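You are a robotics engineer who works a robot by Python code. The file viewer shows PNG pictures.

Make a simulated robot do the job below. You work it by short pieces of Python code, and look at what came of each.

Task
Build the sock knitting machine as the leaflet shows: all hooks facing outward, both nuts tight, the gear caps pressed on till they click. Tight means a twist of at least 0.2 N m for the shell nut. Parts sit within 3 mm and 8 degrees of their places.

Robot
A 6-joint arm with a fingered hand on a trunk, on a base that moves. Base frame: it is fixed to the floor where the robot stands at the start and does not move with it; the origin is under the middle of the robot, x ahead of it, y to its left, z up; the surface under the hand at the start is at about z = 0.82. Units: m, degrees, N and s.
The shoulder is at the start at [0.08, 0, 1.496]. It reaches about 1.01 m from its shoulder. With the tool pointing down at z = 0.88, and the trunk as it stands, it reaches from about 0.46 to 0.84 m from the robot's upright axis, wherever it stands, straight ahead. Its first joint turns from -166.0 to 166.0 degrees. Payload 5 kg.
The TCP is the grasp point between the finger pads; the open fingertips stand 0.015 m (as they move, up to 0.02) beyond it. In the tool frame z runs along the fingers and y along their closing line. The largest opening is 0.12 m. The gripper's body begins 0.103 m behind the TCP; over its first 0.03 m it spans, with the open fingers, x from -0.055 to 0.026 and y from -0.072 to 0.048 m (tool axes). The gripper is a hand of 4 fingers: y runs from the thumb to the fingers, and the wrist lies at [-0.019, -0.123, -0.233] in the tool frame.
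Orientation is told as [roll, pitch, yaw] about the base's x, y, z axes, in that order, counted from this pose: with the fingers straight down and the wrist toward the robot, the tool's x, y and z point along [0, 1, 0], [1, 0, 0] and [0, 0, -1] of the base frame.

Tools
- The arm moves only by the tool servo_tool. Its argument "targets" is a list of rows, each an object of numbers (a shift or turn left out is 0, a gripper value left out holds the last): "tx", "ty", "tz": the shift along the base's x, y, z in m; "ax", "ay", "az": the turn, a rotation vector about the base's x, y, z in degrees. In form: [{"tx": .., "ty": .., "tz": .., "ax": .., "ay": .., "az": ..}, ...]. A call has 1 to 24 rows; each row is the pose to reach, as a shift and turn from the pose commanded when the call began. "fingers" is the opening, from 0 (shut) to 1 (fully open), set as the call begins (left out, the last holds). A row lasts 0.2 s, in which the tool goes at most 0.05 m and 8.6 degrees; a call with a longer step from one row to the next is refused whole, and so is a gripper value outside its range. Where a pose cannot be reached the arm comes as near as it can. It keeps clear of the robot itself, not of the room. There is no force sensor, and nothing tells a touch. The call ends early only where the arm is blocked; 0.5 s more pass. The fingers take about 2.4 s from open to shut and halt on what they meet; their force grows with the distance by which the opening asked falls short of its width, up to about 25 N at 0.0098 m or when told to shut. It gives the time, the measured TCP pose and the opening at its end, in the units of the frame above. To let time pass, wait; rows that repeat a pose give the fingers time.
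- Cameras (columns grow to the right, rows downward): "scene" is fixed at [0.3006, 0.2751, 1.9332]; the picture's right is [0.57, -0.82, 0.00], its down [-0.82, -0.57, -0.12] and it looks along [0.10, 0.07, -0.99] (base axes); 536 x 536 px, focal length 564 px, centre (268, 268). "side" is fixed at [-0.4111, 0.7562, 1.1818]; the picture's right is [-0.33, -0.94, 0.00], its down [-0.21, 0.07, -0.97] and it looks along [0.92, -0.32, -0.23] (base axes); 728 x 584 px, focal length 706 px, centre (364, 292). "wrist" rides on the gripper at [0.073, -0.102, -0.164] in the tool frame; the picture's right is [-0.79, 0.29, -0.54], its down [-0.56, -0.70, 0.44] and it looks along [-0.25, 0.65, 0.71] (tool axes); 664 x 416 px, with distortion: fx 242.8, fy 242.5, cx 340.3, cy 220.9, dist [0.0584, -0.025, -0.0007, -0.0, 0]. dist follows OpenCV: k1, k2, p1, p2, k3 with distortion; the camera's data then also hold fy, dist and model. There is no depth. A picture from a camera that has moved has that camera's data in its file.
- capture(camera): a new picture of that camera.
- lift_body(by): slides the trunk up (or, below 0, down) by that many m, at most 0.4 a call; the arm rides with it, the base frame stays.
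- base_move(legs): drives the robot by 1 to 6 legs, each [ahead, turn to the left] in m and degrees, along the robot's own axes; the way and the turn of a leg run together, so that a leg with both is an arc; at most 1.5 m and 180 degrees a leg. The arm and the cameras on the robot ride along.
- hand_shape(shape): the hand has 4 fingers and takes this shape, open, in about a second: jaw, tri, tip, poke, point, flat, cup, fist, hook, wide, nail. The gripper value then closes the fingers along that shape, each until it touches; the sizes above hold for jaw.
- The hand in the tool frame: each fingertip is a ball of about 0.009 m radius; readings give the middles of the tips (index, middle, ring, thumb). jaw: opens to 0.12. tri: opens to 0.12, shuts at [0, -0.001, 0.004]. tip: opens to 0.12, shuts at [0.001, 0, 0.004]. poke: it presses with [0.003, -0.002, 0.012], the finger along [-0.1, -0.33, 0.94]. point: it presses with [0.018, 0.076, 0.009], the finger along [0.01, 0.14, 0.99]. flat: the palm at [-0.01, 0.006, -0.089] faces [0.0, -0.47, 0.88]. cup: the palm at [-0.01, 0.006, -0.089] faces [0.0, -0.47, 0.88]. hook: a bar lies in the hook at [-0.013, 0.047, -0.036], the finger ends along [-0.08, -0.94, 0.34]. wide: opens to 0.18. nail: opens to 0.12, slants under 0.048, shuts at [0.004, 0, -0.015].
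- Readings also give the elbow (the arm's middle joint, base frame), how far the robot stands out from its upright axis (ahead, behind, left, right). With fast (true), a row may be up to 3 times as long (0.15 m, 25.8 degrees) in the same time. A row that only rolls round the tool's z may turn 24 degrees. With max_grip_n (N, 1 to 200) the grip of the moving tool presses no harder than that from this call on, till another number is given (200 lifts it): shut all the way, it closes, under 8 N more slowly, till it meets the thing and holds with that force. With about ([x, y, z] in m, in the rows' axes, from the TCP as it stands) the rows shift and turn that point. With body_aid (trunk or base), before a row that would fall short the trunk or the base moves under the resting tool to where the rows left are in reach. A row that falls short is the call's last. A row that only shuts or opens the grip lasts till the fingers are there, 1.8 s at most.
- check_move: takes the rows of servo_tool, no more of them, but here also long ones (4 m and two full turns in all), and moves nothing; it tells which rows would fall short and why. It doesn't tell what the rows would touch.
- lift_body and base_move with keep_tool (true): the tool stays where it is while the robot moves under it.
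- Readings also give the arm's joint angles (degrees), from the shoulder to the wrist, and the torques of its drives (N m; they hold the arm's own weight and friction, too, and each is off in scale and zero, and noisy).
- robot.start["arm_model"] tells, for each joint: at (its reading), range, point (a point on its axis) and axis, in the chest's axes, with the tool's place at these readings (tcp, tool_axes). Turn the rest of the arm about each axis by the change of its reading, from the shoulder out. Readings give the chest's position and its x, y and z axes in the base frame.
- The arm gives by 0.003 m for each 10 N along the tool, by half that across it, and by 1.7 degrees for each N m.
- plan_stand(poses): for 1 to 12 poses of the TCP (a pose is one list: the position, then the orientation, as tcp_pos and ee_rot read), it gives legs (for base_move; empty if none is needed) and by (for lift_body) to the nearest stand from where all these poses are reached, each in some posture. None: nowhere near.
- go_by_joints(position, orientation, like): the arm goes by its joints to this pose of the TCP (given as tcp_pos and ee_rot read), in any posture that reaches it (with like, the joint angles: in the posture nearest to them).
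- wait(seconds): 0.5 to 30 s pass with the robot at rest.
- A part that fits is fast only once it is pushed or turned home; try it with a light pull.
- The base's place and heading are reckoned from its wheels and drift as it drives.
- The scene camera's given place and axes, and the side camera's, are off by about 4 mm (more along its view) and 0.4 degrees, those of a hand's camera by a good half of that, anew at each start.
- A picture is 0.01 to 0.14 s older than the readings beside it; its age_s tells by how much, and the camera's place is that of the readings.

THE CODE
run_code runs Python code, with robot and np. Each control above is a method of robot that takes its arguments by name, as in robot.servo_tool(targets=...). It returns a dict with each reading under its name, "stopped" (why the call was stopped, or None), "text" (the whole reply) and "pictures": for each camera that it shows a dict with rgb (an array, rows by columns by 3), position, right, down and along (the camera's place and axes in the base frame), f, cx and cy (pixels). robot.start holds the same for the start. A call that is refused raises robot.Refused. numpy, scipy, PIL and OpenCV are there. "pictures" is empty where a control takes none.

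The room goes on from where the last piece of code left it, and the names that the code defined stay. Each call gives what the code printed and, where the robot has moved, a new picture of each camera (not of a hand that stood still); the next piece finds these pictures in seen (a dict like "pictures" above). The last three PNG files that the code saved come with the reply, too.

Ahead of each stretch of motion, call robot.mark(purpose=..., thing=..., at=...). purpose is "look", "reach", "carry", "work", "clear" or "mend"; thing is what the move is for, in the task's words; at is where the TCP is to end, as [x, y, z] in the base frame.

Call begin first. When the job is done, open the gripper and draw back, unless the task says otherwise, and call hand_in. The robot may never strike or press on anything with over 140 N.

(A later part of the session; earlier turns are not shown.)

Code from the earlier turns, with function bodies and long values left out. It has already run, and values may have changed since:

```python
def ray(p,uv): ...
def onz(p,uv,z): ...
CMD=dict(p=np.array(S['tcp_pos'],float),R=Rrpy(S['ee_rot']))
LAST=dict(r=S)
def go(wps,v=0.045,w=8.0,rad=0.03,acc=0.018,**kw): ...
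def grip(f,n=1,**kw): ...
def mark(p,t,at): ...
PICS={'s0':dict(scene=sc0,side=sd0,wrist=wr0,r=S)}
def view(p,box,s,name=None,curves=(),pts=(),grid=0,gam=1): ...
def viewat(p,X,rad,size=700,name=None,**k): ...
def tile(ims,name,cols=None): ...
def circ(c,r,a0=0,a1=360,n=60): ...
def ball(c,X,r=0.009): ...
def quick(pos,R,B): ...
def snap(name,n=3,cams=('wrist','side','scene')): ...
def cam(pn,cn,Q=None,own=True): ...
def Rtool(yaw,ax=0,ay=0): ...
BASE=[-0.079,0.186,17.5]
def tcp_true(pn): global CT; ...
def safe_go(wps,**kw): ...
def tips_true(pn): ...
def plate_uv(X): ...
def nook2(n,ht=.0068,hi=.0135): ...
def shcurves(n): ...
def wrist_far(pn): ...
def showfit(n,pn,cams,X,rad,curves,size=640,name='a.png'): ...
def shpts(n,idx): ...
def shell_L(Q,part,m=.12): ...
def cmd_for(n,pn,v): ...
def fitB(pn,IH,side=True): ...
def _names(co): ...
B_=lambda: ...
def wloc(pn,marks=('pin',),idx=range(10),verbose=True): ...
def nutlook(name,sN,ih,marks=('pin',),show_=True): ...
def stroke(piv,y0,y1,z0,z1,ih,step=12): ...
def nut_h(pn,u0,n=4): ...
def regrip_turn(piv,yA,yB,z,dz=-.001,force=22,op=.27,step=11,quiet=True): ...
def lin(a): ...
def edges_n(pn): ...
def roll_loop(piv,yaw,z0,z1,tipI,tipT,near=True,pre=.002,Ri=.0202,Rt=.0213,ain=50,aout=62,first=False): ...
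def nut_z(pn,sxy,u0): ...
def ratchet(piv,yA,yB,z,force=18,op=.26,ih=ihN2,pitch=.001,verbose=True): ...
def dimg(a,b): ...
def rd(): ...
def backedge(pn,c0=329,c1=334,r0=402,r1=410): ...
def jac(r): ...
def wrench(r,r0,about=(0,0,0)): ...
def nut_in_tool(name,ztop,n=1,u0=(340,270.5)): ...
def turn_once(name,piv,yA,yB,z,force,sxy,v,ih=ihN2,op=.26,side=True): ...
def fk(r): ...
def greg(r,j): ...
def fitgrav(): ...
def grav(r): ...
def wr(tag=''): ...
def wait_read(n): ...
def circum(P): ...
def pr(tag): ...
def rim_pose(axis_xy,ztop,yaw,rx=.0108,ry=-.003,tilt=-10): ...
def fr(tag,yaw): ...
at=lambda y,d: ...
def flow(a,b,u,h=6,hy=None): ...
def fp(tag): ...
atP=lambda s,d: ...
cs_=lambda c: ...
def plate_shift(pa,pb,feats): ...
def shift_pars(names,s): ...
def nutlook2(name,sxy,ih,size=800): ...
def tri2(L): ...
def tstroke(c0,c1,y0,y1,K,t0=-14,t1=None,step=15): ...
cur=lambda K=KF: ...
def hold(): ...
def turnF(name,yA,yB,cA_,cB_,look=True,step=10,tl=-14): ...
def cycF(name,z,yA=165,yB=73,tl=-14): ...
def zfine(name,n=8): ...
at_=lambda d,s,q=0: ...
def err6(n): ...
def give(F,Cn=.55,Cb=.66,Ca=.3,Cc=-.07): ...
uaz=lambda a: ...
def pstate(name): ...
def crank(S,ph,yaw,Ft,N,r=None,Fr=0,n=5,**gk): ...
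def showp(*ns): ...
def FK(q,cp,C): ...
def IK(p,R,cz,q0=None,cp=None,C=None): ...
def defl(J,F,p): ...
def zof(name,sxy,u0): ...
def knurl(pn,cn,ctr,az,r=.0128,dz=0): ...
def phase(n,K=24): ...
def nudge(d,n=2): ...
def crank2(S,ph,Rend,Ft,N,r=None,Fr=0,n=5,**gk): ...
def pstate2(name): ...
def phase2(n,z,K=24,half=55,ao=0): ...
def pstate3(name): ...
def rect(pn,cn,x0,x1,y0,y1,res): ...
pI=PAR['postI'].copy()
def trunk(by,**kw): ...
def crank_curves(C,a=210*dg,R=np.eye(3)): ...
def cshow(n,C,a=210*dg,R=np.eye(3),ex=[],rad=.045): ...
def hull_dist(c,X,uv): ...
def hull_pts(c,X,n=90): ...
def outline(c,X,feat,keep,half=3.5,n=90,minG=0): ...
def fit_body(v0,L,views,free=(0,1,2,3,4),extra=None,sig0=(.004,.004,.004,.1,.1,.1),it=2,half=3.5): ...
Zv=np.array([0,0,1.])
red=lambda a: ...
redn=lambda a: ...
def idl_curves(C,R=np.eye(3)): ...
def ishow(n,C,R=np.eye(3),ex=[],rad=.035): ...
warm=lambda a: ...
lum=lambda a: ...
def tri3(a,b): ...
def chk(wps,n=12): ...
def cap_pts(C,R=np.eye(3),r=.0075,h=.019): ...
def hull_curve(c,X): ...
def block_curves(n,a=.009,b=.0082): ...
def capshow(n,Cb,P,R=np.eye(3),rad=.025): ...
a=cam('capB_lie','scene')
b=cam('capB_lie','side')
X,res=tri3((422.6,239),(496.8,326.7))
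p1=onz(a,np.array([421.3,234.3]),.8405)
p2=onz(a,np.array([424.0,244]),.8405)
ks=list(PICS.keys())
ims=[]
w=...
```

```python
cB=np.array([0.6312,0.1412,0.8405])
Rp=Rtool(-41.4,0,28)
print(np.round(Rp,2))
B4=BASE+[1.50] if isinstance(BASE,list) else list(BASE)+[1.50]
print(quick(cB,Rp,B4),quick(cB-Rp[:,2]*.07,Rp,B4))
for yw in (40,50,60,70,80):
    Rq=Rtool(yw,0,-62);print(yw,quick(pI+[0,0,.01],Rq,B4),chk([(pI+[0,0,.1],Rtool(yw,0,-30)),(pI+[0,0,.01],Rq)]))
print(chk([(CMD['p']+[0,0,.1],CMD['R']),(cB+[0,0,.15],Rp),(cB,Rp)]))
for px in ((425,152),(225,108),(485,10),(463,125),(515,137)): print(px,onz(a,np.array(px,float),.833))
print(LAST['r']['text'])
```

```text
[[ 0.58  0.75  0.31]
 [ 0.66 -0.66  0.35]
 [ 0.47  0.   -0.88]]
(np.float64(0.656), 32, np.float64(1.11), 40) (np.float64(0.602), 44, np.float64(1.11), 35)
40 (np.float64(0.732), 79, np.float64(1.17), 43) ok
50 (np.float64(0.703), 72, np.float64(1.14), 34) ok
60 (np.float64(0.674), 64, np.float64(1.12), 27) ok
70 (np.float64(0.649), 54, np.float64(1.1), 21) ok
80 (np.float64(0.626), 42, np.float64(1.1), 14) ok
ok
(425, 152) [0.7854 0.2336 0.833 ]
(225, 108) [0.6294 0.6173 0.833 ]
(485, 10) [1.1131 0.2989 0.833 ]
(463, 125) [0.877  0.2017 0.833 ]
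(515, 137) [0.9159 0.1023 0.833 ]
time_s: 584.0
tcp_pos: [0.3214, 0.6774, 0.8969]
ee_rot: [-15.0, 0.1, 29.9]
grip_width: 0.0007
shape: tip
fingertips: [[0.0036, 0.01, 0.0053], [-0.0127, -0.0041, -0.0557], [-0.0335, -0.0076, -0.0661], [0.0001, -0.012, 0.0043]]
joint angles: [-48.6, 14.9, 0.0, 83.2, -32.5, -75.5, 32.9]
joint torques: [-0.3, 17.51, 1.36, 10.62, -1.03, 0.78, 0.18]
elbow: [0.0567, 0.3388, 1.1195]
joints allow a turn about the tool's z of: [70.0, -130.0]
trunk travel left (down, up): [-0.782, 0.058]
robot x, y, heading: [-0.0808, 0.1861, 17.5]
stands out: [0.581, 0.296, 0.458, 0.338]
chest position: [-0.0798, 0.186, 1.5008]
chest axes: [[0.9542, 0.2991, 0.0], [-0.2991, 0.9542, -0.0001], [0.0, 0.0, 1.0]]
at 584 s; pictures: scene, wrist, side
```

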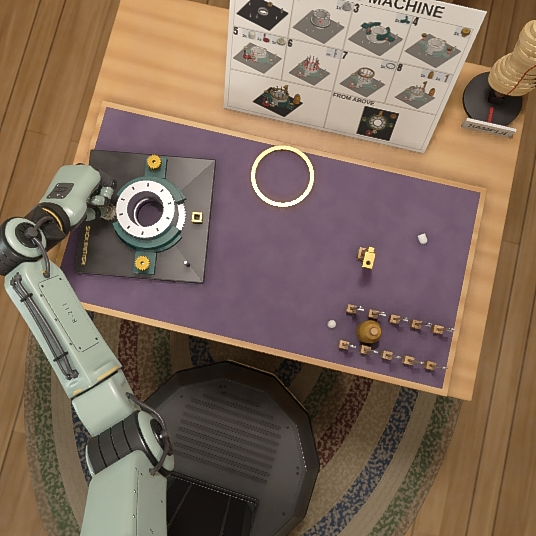

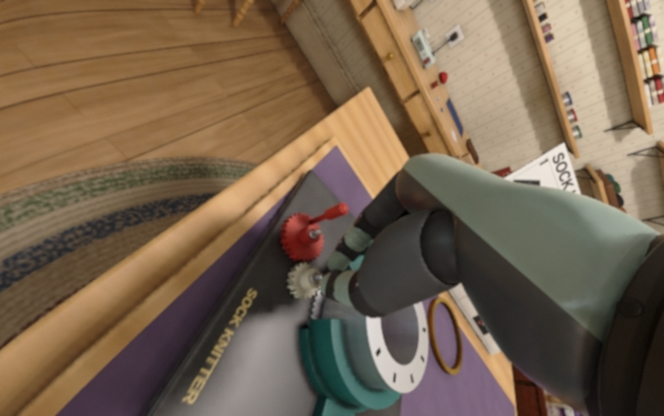

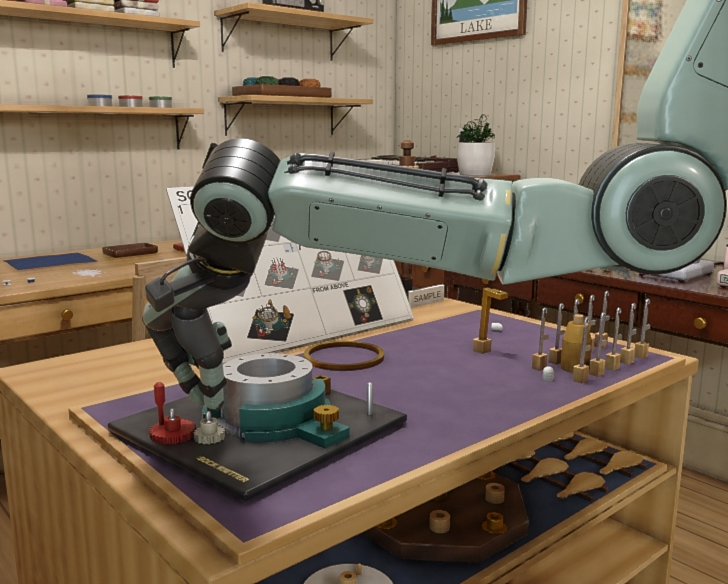

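```python
mark('mend','gear cap',cB+[0,0,.02])
safe_go([(CMD['p']+[-.004,.008,.07],CMD['R']),((0.50,0.36,1.0),Rtool(-15,0,10)),(cB+[0,0,.085],Rp)],rad=.06)
r=robot.hand_shape(shape='nail');LAST['r']=r;print(r['text'])
snap('cB2_hov');w=cam('cB2_hov','wrist')
tile([view(w,(160,100,480,340),3.2,gam=.8),viewat(w,cB,.025,770,gam=.7,grid=5)],'a.png')
```

```text
t 588.0 tcp [0.6302, 0.1397, 0.924] [27.9, 0.3, -41.6] err mm [-1.  -1.5 -1.5] deg [ 0.12  0.29 -0.2 ] w 0.0007 stop None
   q [27.7, 12.3, 0.0, 85.9, 0.6, -53.4, 40.7] tq [-0.82, 17.17, 1.07, 11.22, -0.02, 1.52, 0.18] chest [-0.0796, 0.1858, 1.5008]
time_s: 588.9
tcp_pos: [0.6298, 0.1401, 0.9237]
ee_rot: [27.8, 0.2, -41.6]
grip_width: 0.114
shape: nail
fingertips: [[-0.0005, 0.0659, 0.004], [-0.0127, -0.0041, -0.0557], [-0.0335, -0.0076, -0.0661], [0.0006, -0.068, 0.0029]]
joint angles: [27.6, 12.3, 0.0, 86.0, 0.4, -53.4, 40.8]
joint torques: [-0.41, 18.0, 0.85, 11.38, 0.07, 1.35, 0.05]
elbow: [0.1176, 0.1887, 1.1117]
trunk travel left (down, up): [-0.782, 0.058]
robot x, y, heading: [-0.0808, 0.1861, 17.5]
stands out: [0.714, 0.296, 0.338, 0.342]
chest position: [-0.0797, 0.1858, 1.5008]
chest axes: [[0.9542, 0.2991, 0.0], [-0.2991, 0.9542, 0.0001], [0.0001, -0.0001, 1.0]]
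at 589 s; pictures: scene, wrist, side
```

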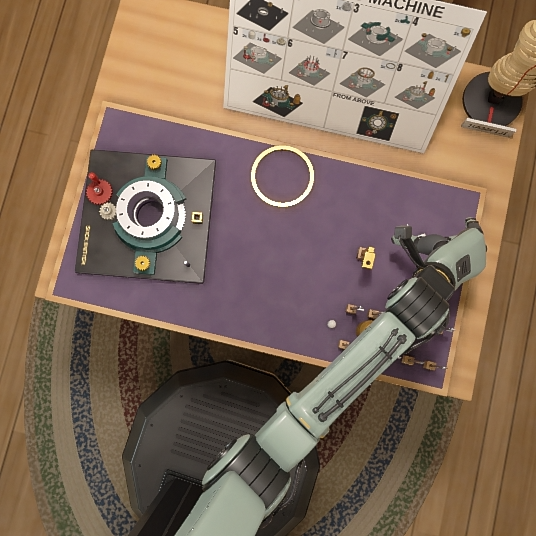

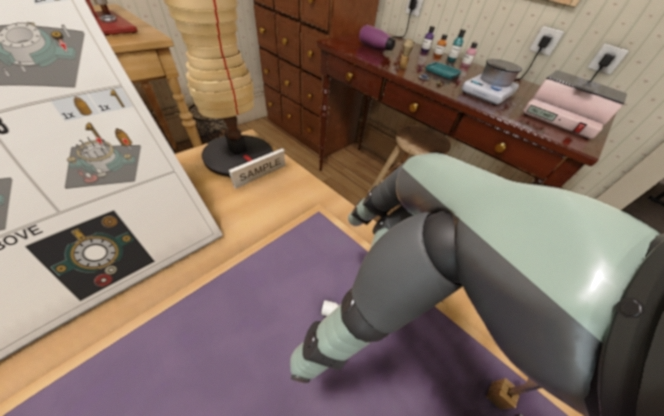

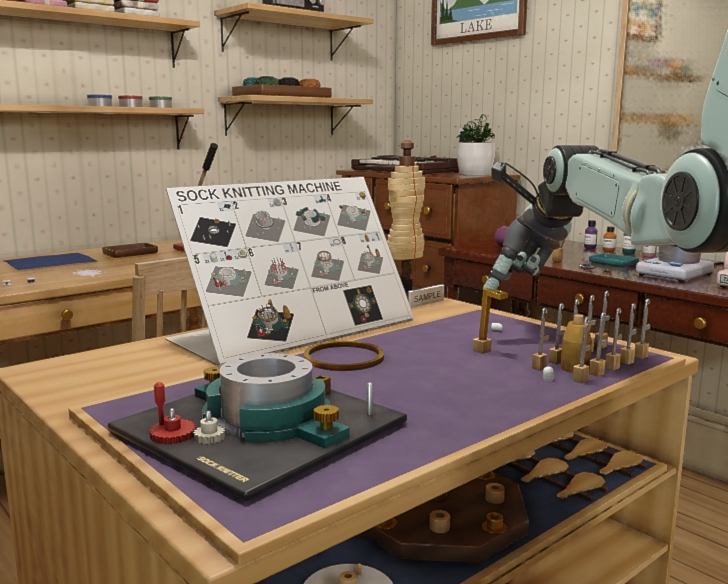

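```python
mark('mend','gear cap',cB+[0,0,.022])
go([(cB+[0,0,.022]+np.array([.001,.0012,.0015]),Rp,.012)],fingers=0.25,max_grip_n=20)
print(LAST['r']['fingertips'])
snap('cB2_pre',4);w=cam('cB2_pre','wrist');sd=cam('cB2_pre','side');T=tips_true('cB2_pre');print(T)
def Rcap(ang,roll=0): 
    z=uaz(ang);x=Zv.copy();return np.c_[x,np.cross(z,x),z]
Rc0=Rcap(-131.4);Cb0=cB-Rc0[:,2]*.009
tile([viewat(c_,cB+[0,0,.012],.04,900,gam=.7,grid=5,curves=[hull_curve(c_,cap_pts(Cb0,Rc0)),ball(c_,T[0]),ball(c_,T[3],.01)]) for c_ in (w,sd)],'a.png')
```

```text
t 590.7 tcp [0.6318, 0.1422, 0.8617] [27.9, 0.3, -41.6] err mm [-0.4 -0.2 -2.3] deg [ 0.12  0.29 -0.2 ] w 0.038 stop None
   q [27.5, 13.0, 0.0, 74.4, 0.5, -42.5, 40.7] tq [-0.59, 17.72, 1.45, 11.35, -0.06, 1.4, 0.18] chest [-0.0786, 0.187, 1.5016]
[[0.0039, 0.0269, -0.0151], [-0.0127, -0.0041, -0.0557], [-0.0335, -0.0076, -0.0661], [0.0025, -0.0294, -0.0156]]
[[0.65   0.1198 0.877 ]
 [0.6045 0.1152 0.9052]
 [0.5865 0.1002 0.9047]
 [0.607  0.1561 0.877 ]]
at 591 s; pictures: scene, wrist, side, a.png
```

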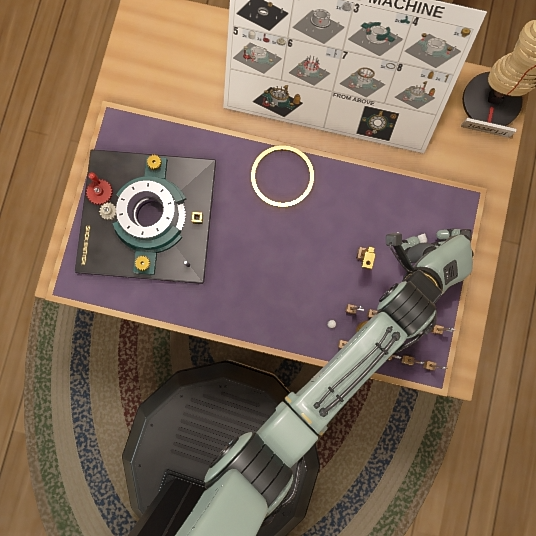

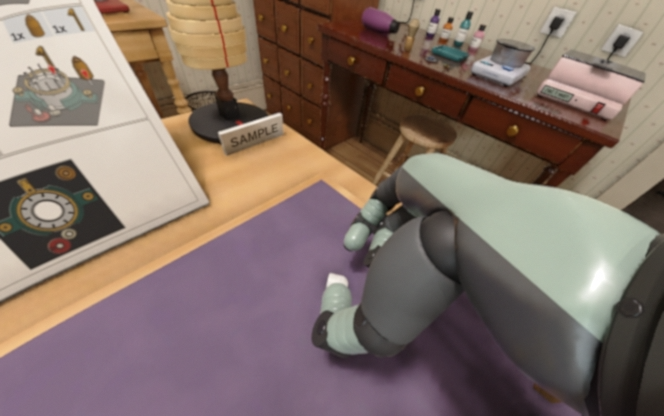

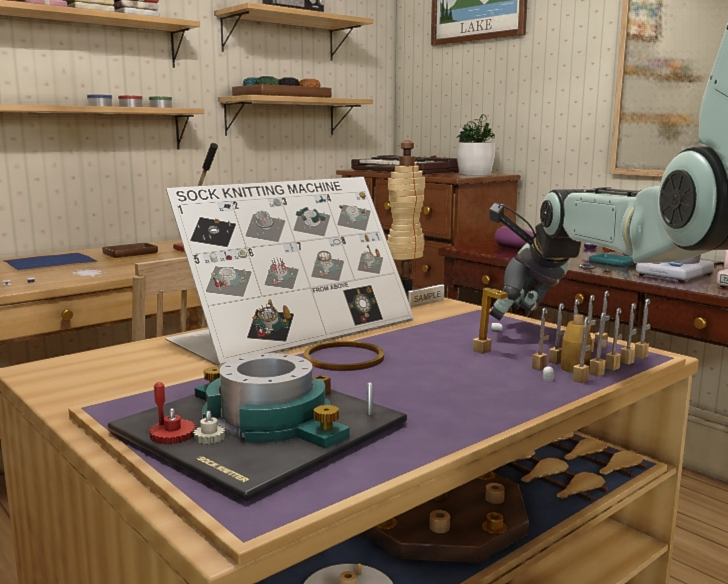

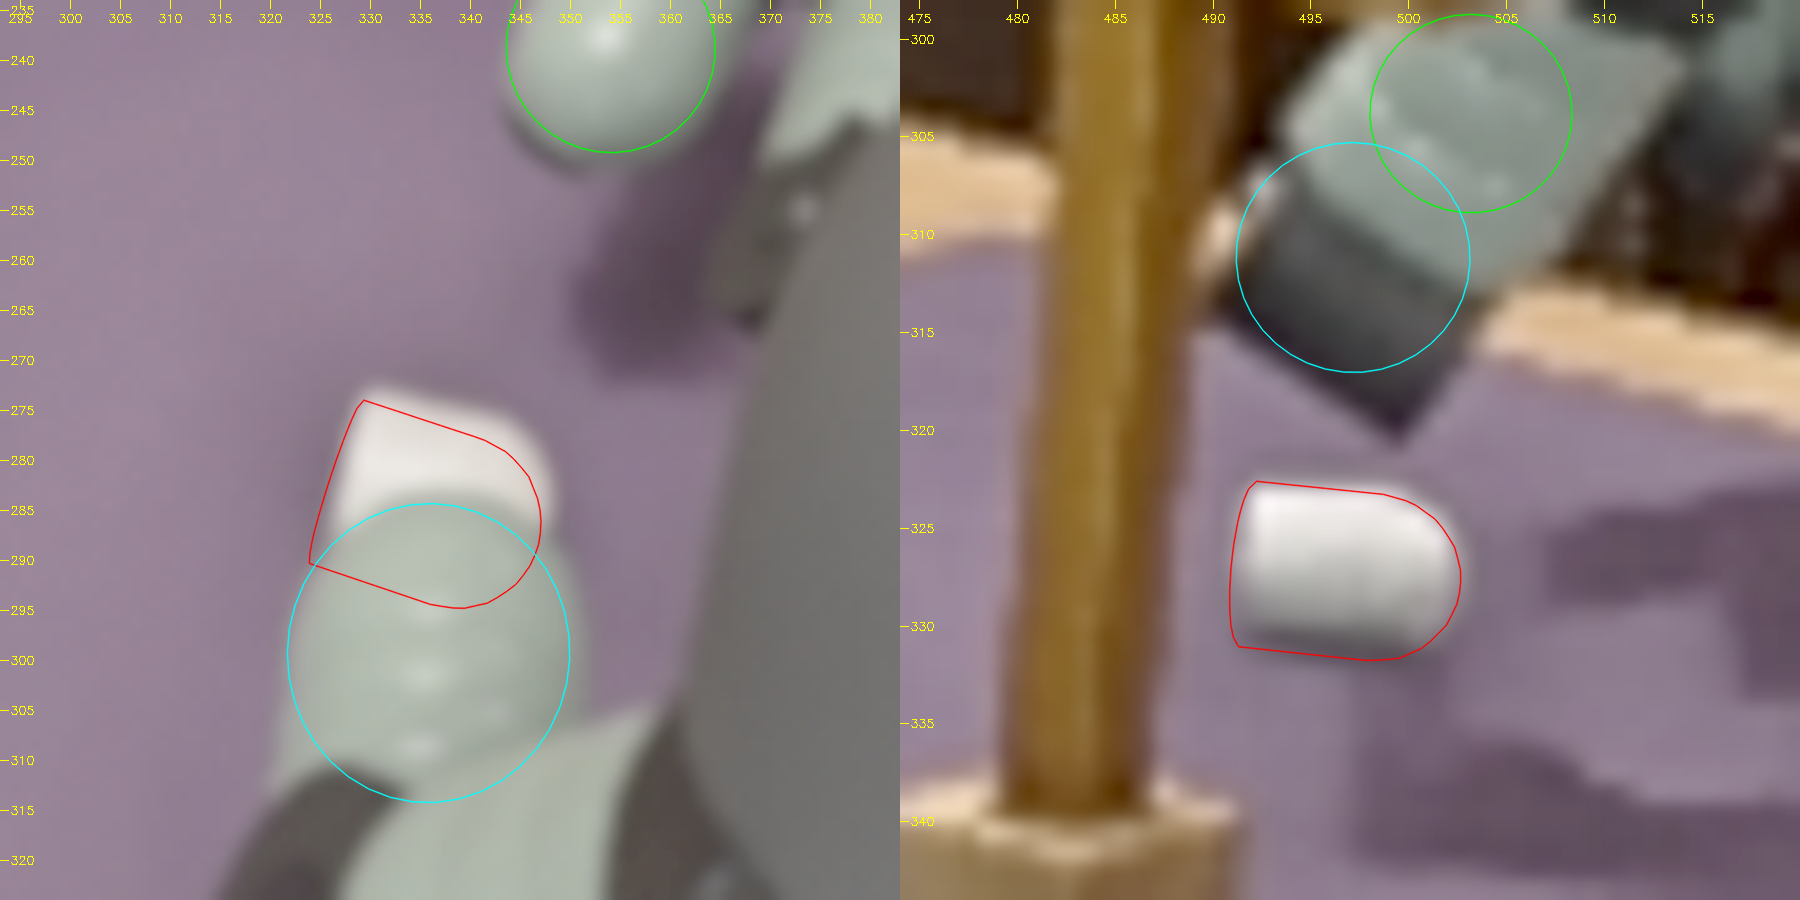

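```python
snap('cB2_pre2',4);w=cam('cB2_pre2','wrist');sd=cam('cB2_pre2','side');sc=cam('cB2_pre2','scene')
tile([view(w,(290,180,430,370),5,gam=.6,grid=10),view(sd,(470,270,560,350),11,gam=.6,grid=10)],'a.png')
tile([view(sc,(380,205,480,285),12,gam=.6,grid=10)],'b.png')
```

```text
at 591 s; pictures: a.png, b.png
```

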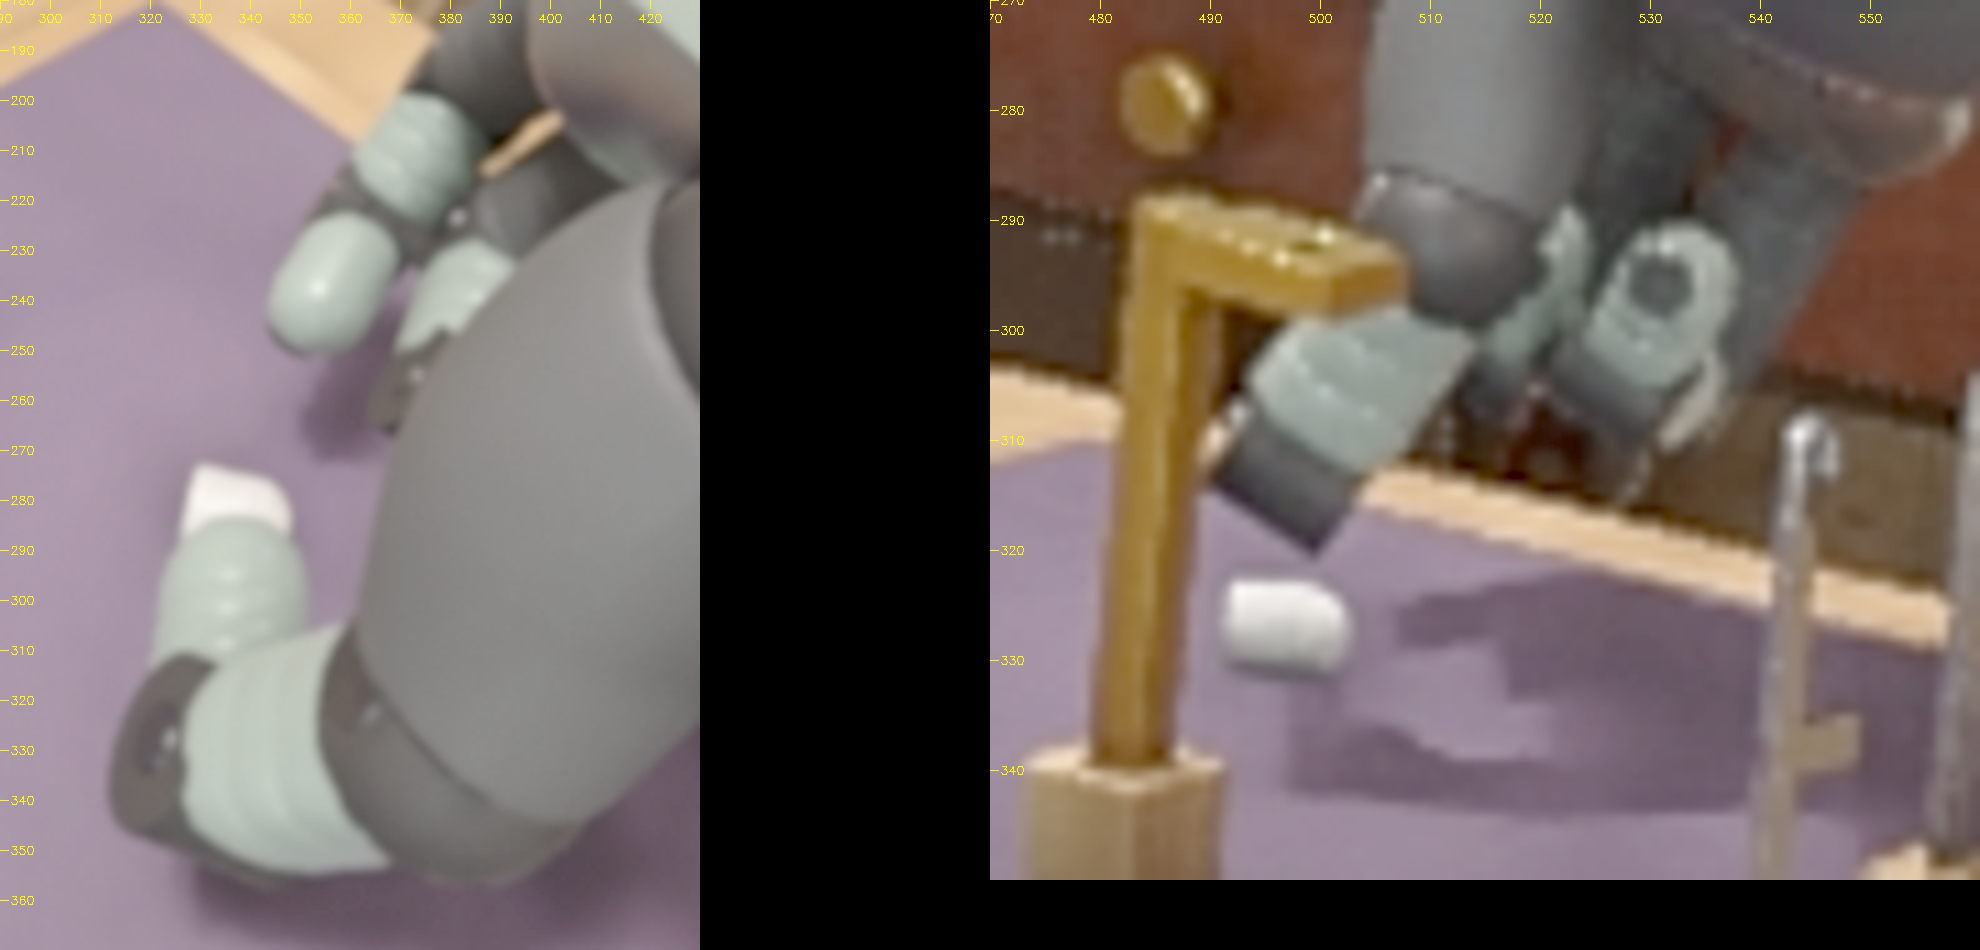

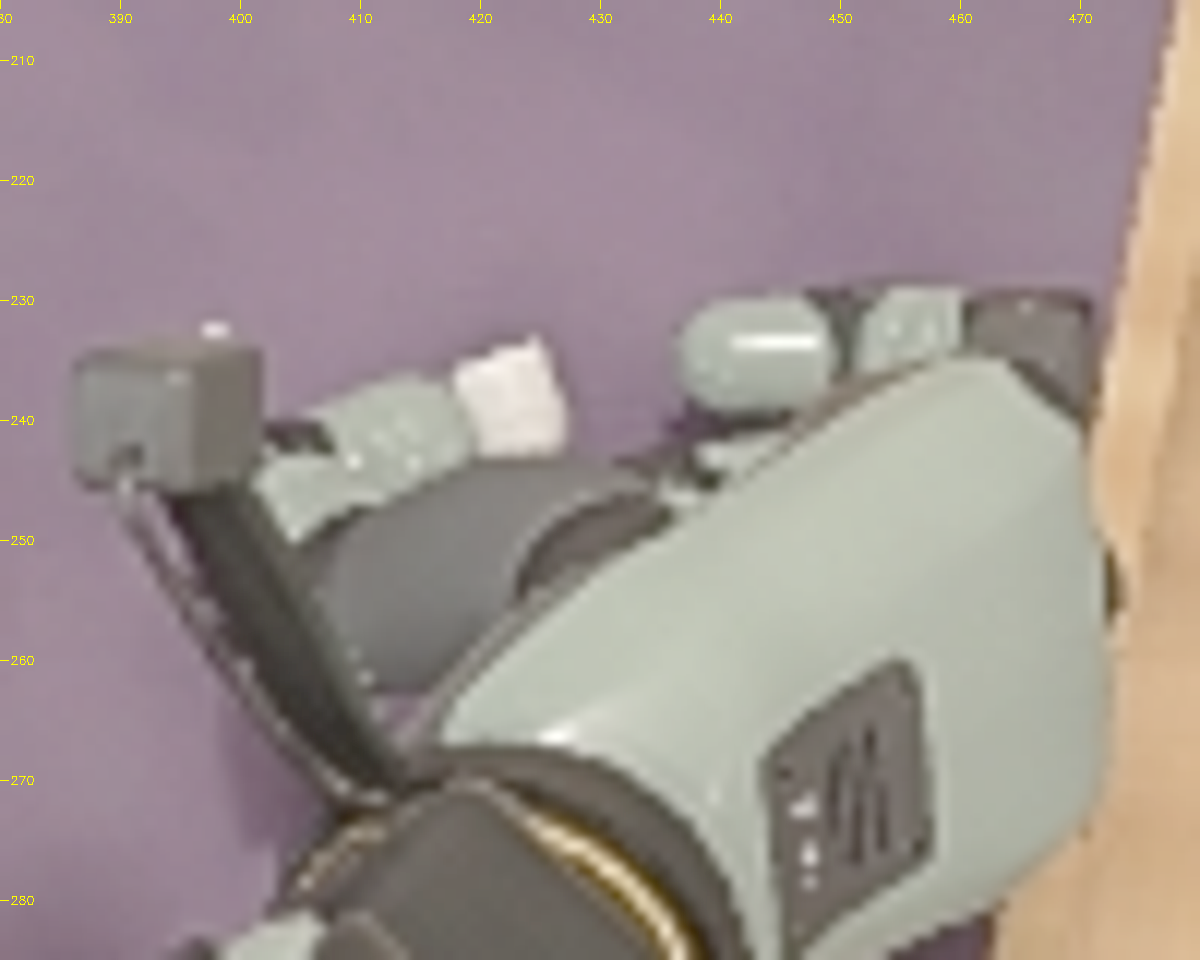

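```python
KN=np.array([.0035,-.001,-.015])
Rp=Rtool(-41.4,0,24)
G=Cb0+Rc0[:,2]*.008;G[2]=.8432
err=np.array(LAST['r']['tcp_pos'])-CMD['p'];print(err)
tgt=G-Rp@KN-np.array([-.0004,-.0002,-.002])
wr('before')
mark('mend','gear cap',tgt)
go([(tgt+[0,0,.014],Rp,.01),(tgt,Rp,.005)],fingers=0.2,rad=.005)
wr('down')
snap('cB2_g0',4);w=cam('cB2_g0','wrist');sd=cam('cB2_g0','side');sc=cam('cB2_g0','scene');T=tips_true('cB2_g0');print(T)
tile([viewat(c_,cB+[0,0,.004],.04,640,gam=.7,grid=5,curves=[hull_curve(c_,cap_pts(Cb0,Rc0)),ball(c_,T[0]),ball(c_,T[3],.01)]) for c_ in (w,sd,sc)],'a.png')
```

```text
[-0.0004 -0.0002 -0.0023]
before t 590.7 yaw -42 F [-0.1  0.9  1.6] Tz 0.09 w 0.038 [[3.9, 26.9, -15.1], [2.5, -29.4, -15.6]] err [-1.4 -0.2  1.8]
t 592.3 tcp [0.6373, 0.1433, 0.829] [24.0, 0.2, -41.5] err mm [ 2.4 -0.4 -1.1] deg [ 0.13  0.15 -0.1 ] w 0.0249 stop None
   q [25.8, 15.5, 0.0, 66.6, -5.0, -39.2, 43.9] tq [-0.24, 17.85, 1.12, 11.45, -0.17, 1.27, 0.17] chest [-0.0784, 0.1871, 1.5016]
down t 592.3 yaw -42 F [-0.7 -0.6 -0.6] Tz 0.05 w 0.0249 [[4.1, 21.7, -14.9], [4.2, -22.1, -16.5]] err [0.7 2.  1.5]
[[0.6503 0.1274 0.8452]
 [0.6106 0.1215 0.8752]
 [0.5906 0.107  0.876 ]
 [0.6172 0.1561 0.8468]]
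at 592 s; pictures: scene, wrist, side, a.png
```

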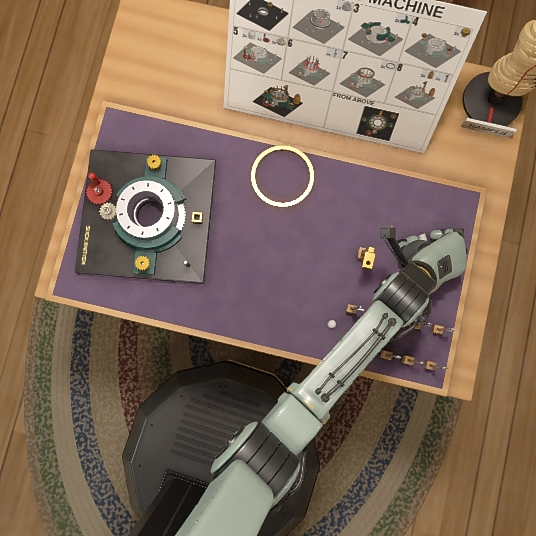

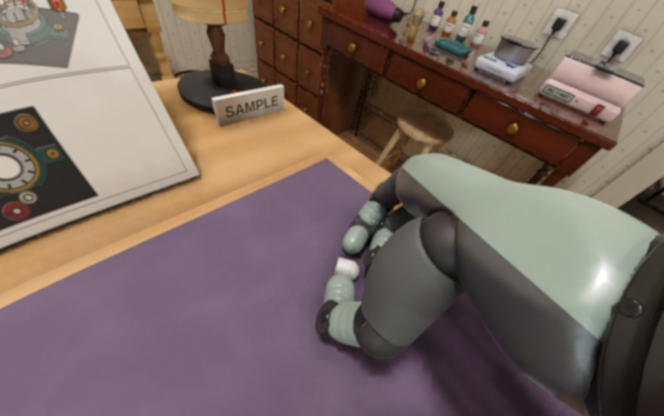

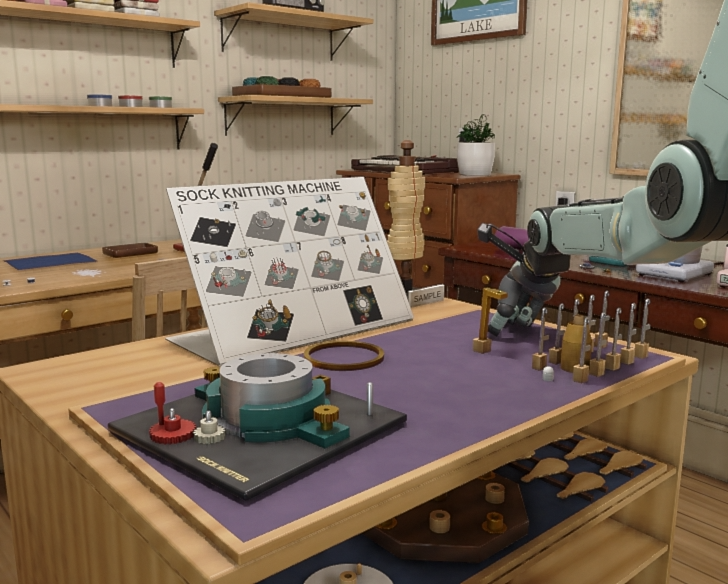

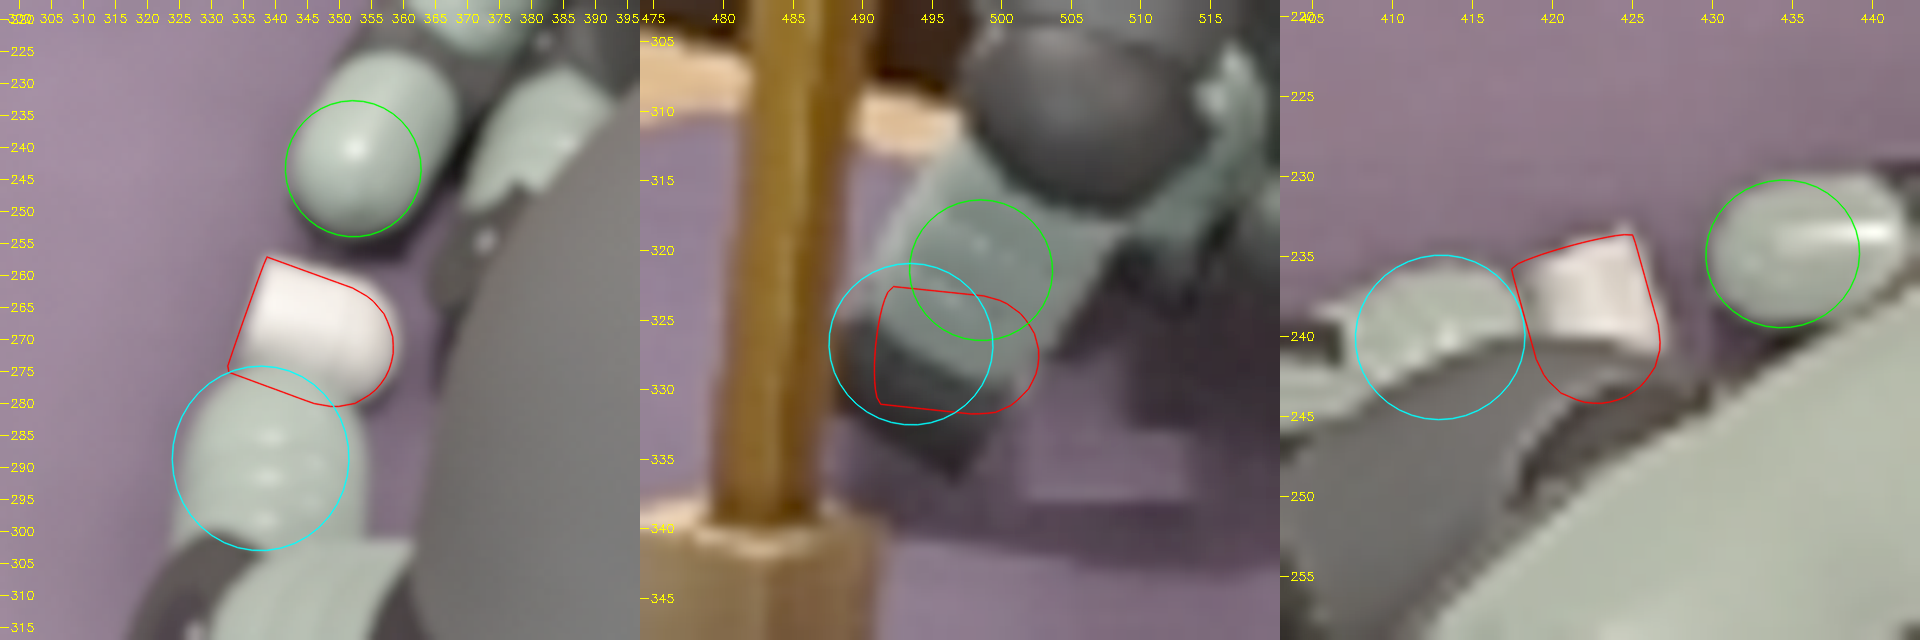

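```python
def onplane(c,px,P,n):
    d=ray(c,np.array(px,float));d=np.ravel(d);return c['position']+d*((P-c['position'])@n)/(d@n)
pt,Rt=tcp_true('cB2_g0')
for yy in (-.040,-.048):
    X=onplane(sd,(496.5,336.5),pt+Rt[:,1]*yy,Rt[:,1]);print(X,(X-pt)@Rt)
nudge(np.array([-1.2,-.9,-3.0]),2);wr('down2')
snap('cB2_g1',4);w=cam('cB2_g1','wrist');sd=cam('cB2_g1','side');sc=cam('cB2_g1','scene');T=tips_true('cB2_g1');print(T)
tile([viewat(c_,cB+[0,0,.004],.04,640,gam=.7,grid=5,curves=[hull_curve(c_,cap_pts(Cb0,Rc0)),ball(c_,T[0]),ball(c_,T[3],.01)]) for c_ in (w,sd,sc)],'a.png')
```

```text
[0.5974 0.1608 0.8352] [-0.0093 -0.04   -0.0099]
[0.5903 0.1648 0.8376] [-0.0098 -0.048  -0.0127]
down2 t 593.0 yaw -42 F [-1.5  3.4  5.5] Tz 0.21 w 0.0249 [[4.1, 21.7, -14.9], [4.2, -22.1, -16.5]] err [0.2 0.6 1. ]
[[0.6489 0.1262 0.8426]
 [0.6092 0.1202 0.8726]
 [0.5892 0.1057 0.8734]
 [0.6158 0.1549 0.8442]]
at 593 s; pictures: scene, wrist, side, a.png
```

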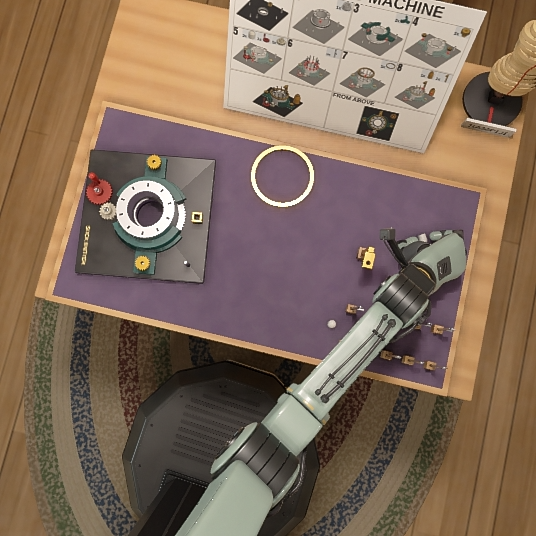

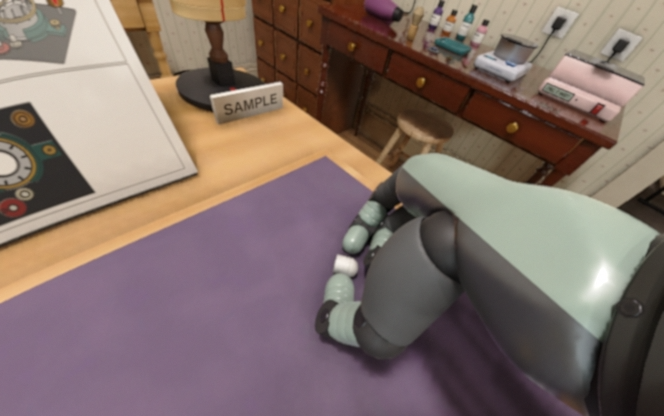

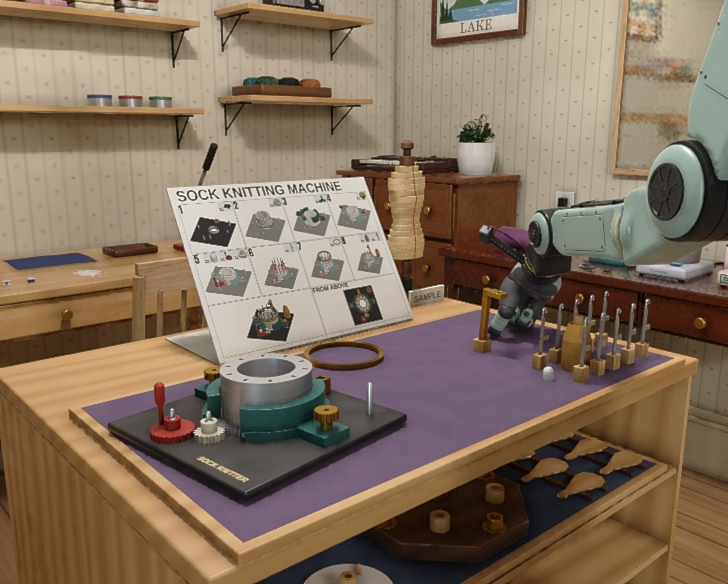

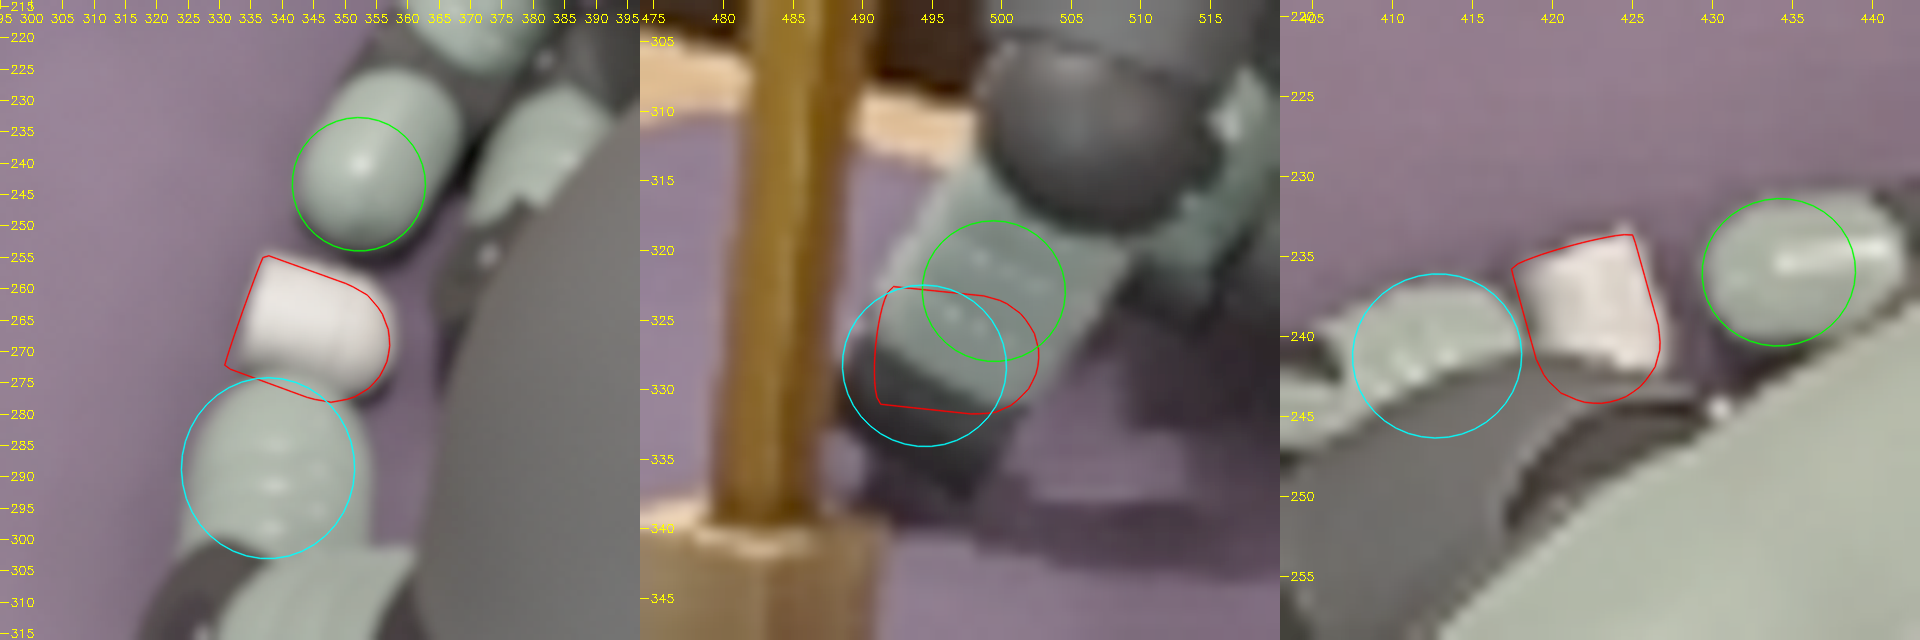

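```python
def tips(): 
    ft=np.array(LAST['r']['fingertips']);print('t %.1f'%LAST['r']['time_s'],'gap %.1f'%(1e3*np.linalg.norm(ft[0]-ft[3])),'w',LAST['r']['grip_width'],np.round(ft[[0,3]]*1e3,1).tolist())
grip(0,1,max_grip_n=4,quiet=True);tips()
snap('cB2_g2',2,('wrist','scene'))
mark('mend','gear cap',CMD['p']+[0,0,.009])
nudge([0,0,9],2);tips()
snap('cB2_l0',2)
tile([view(cam(k,'wrist'),(315,230,375,300),10,gam=.7,grid=10) for k in ('cB2_g1','cB2_g2','cB2_l0')],'a.png')
```

```text
t 593.7 gap 33.4 w 0.0167 [[5.8, 14.9, -14.8], [2.8, -18.3, -16.9]]
t 594.7 gap 29.5 w 0.0084 [[4.5, 12.2, -13.4], [3.2, -17.1, -16.9]]
at 595 s; pictures: scene, wrist, side, a.png
```

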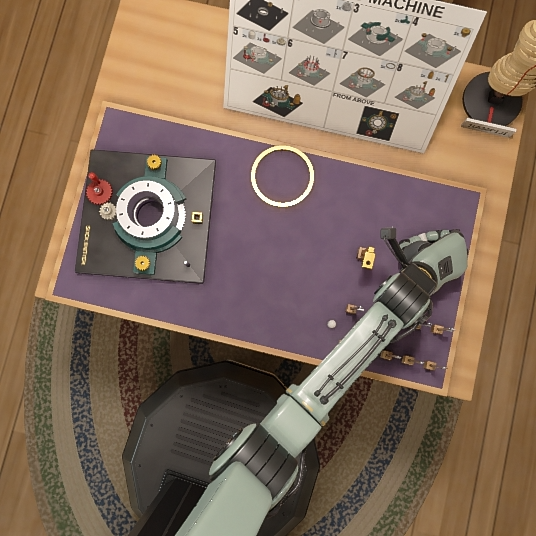

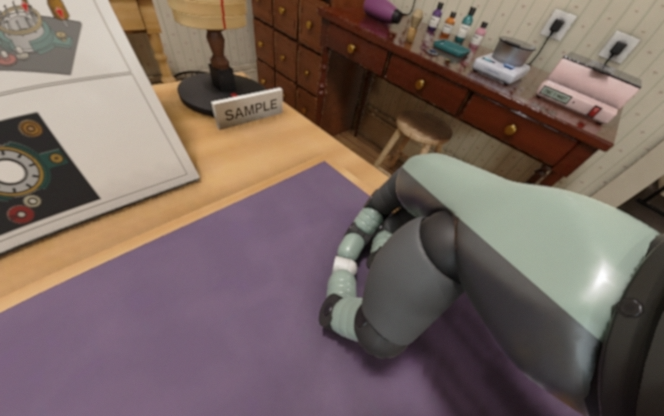

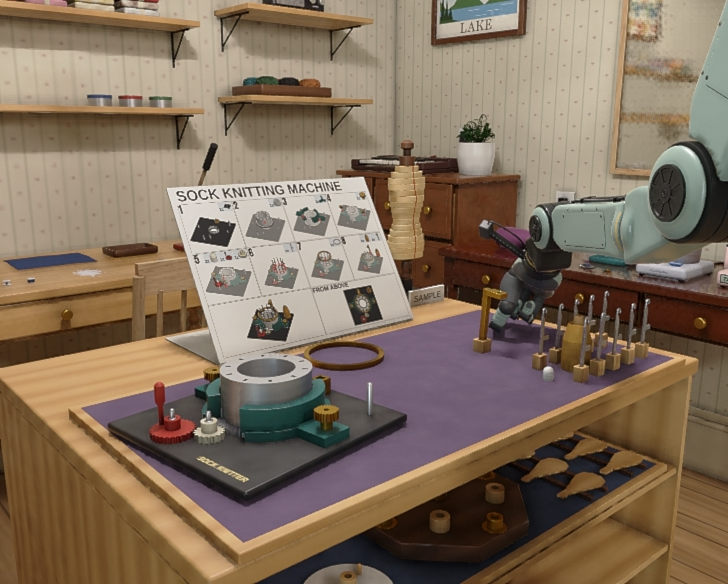

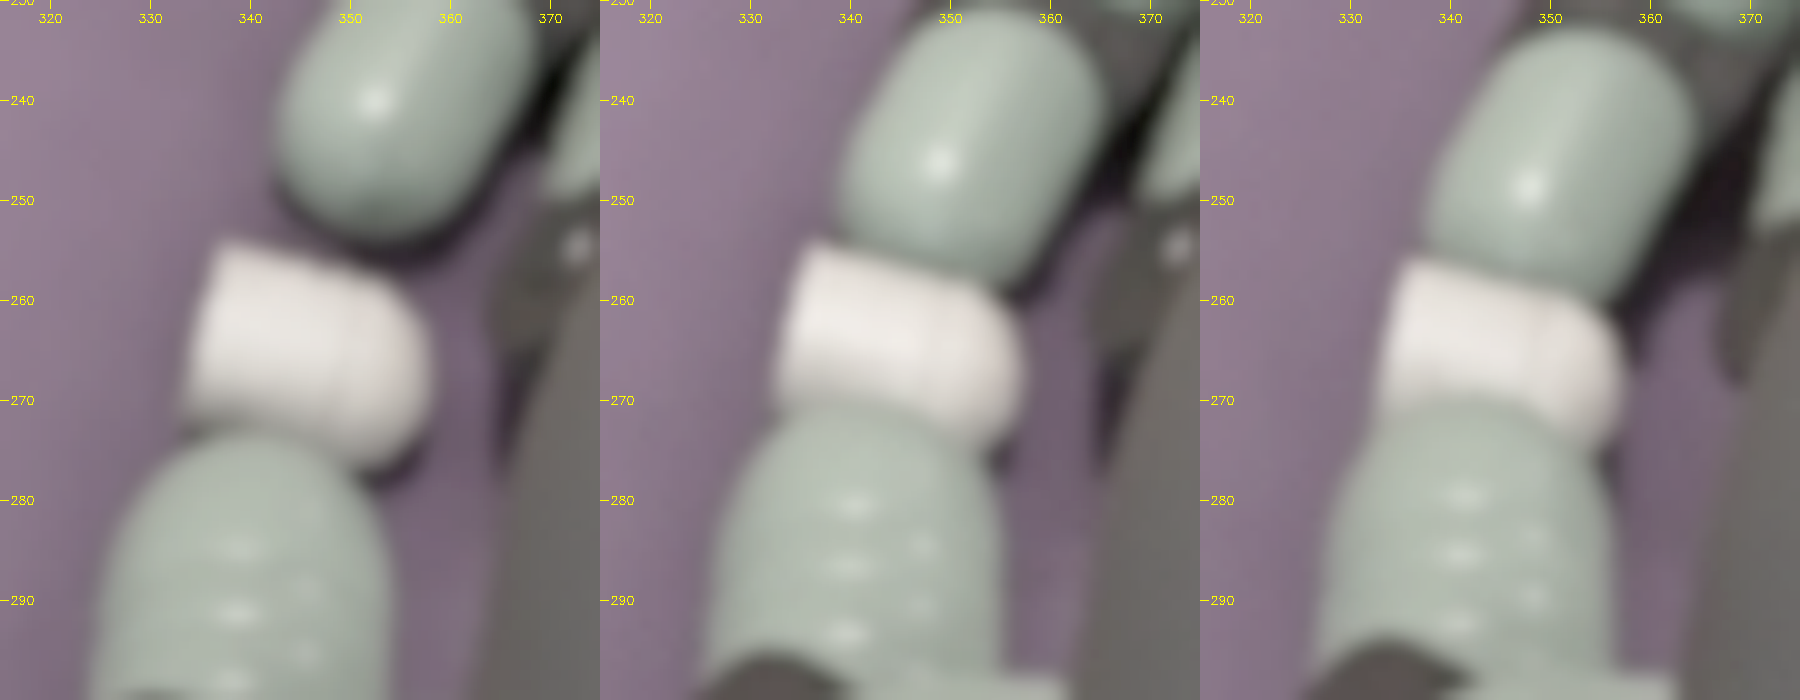

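```python
snap('cB2_l1',2,('wrist',))
LAST['r']=robot.wait(seconds=1.5);tips()
snap('cB2_l2',3)
tile([view(cam(k,'wrist'),(315,230,375,300),10,gam=.7,grid=10) for k in ('cB2_l0','cB2_l1','cB2_l2')],'a.png')
tile([view(cam(k,'scene'),(400,220,450,255),18,gam=.7,grid=10) for k in ('cB2_g2','cB2_l2')],'b.png')
```

```text
t 596.2 gap 29.5 w 0.0084 [[4.5, 12.2, -13.4], [3.2, -17.1, -16.9]]
at 596 s; pictures: scene, wrist, side, a.png, b.png
```

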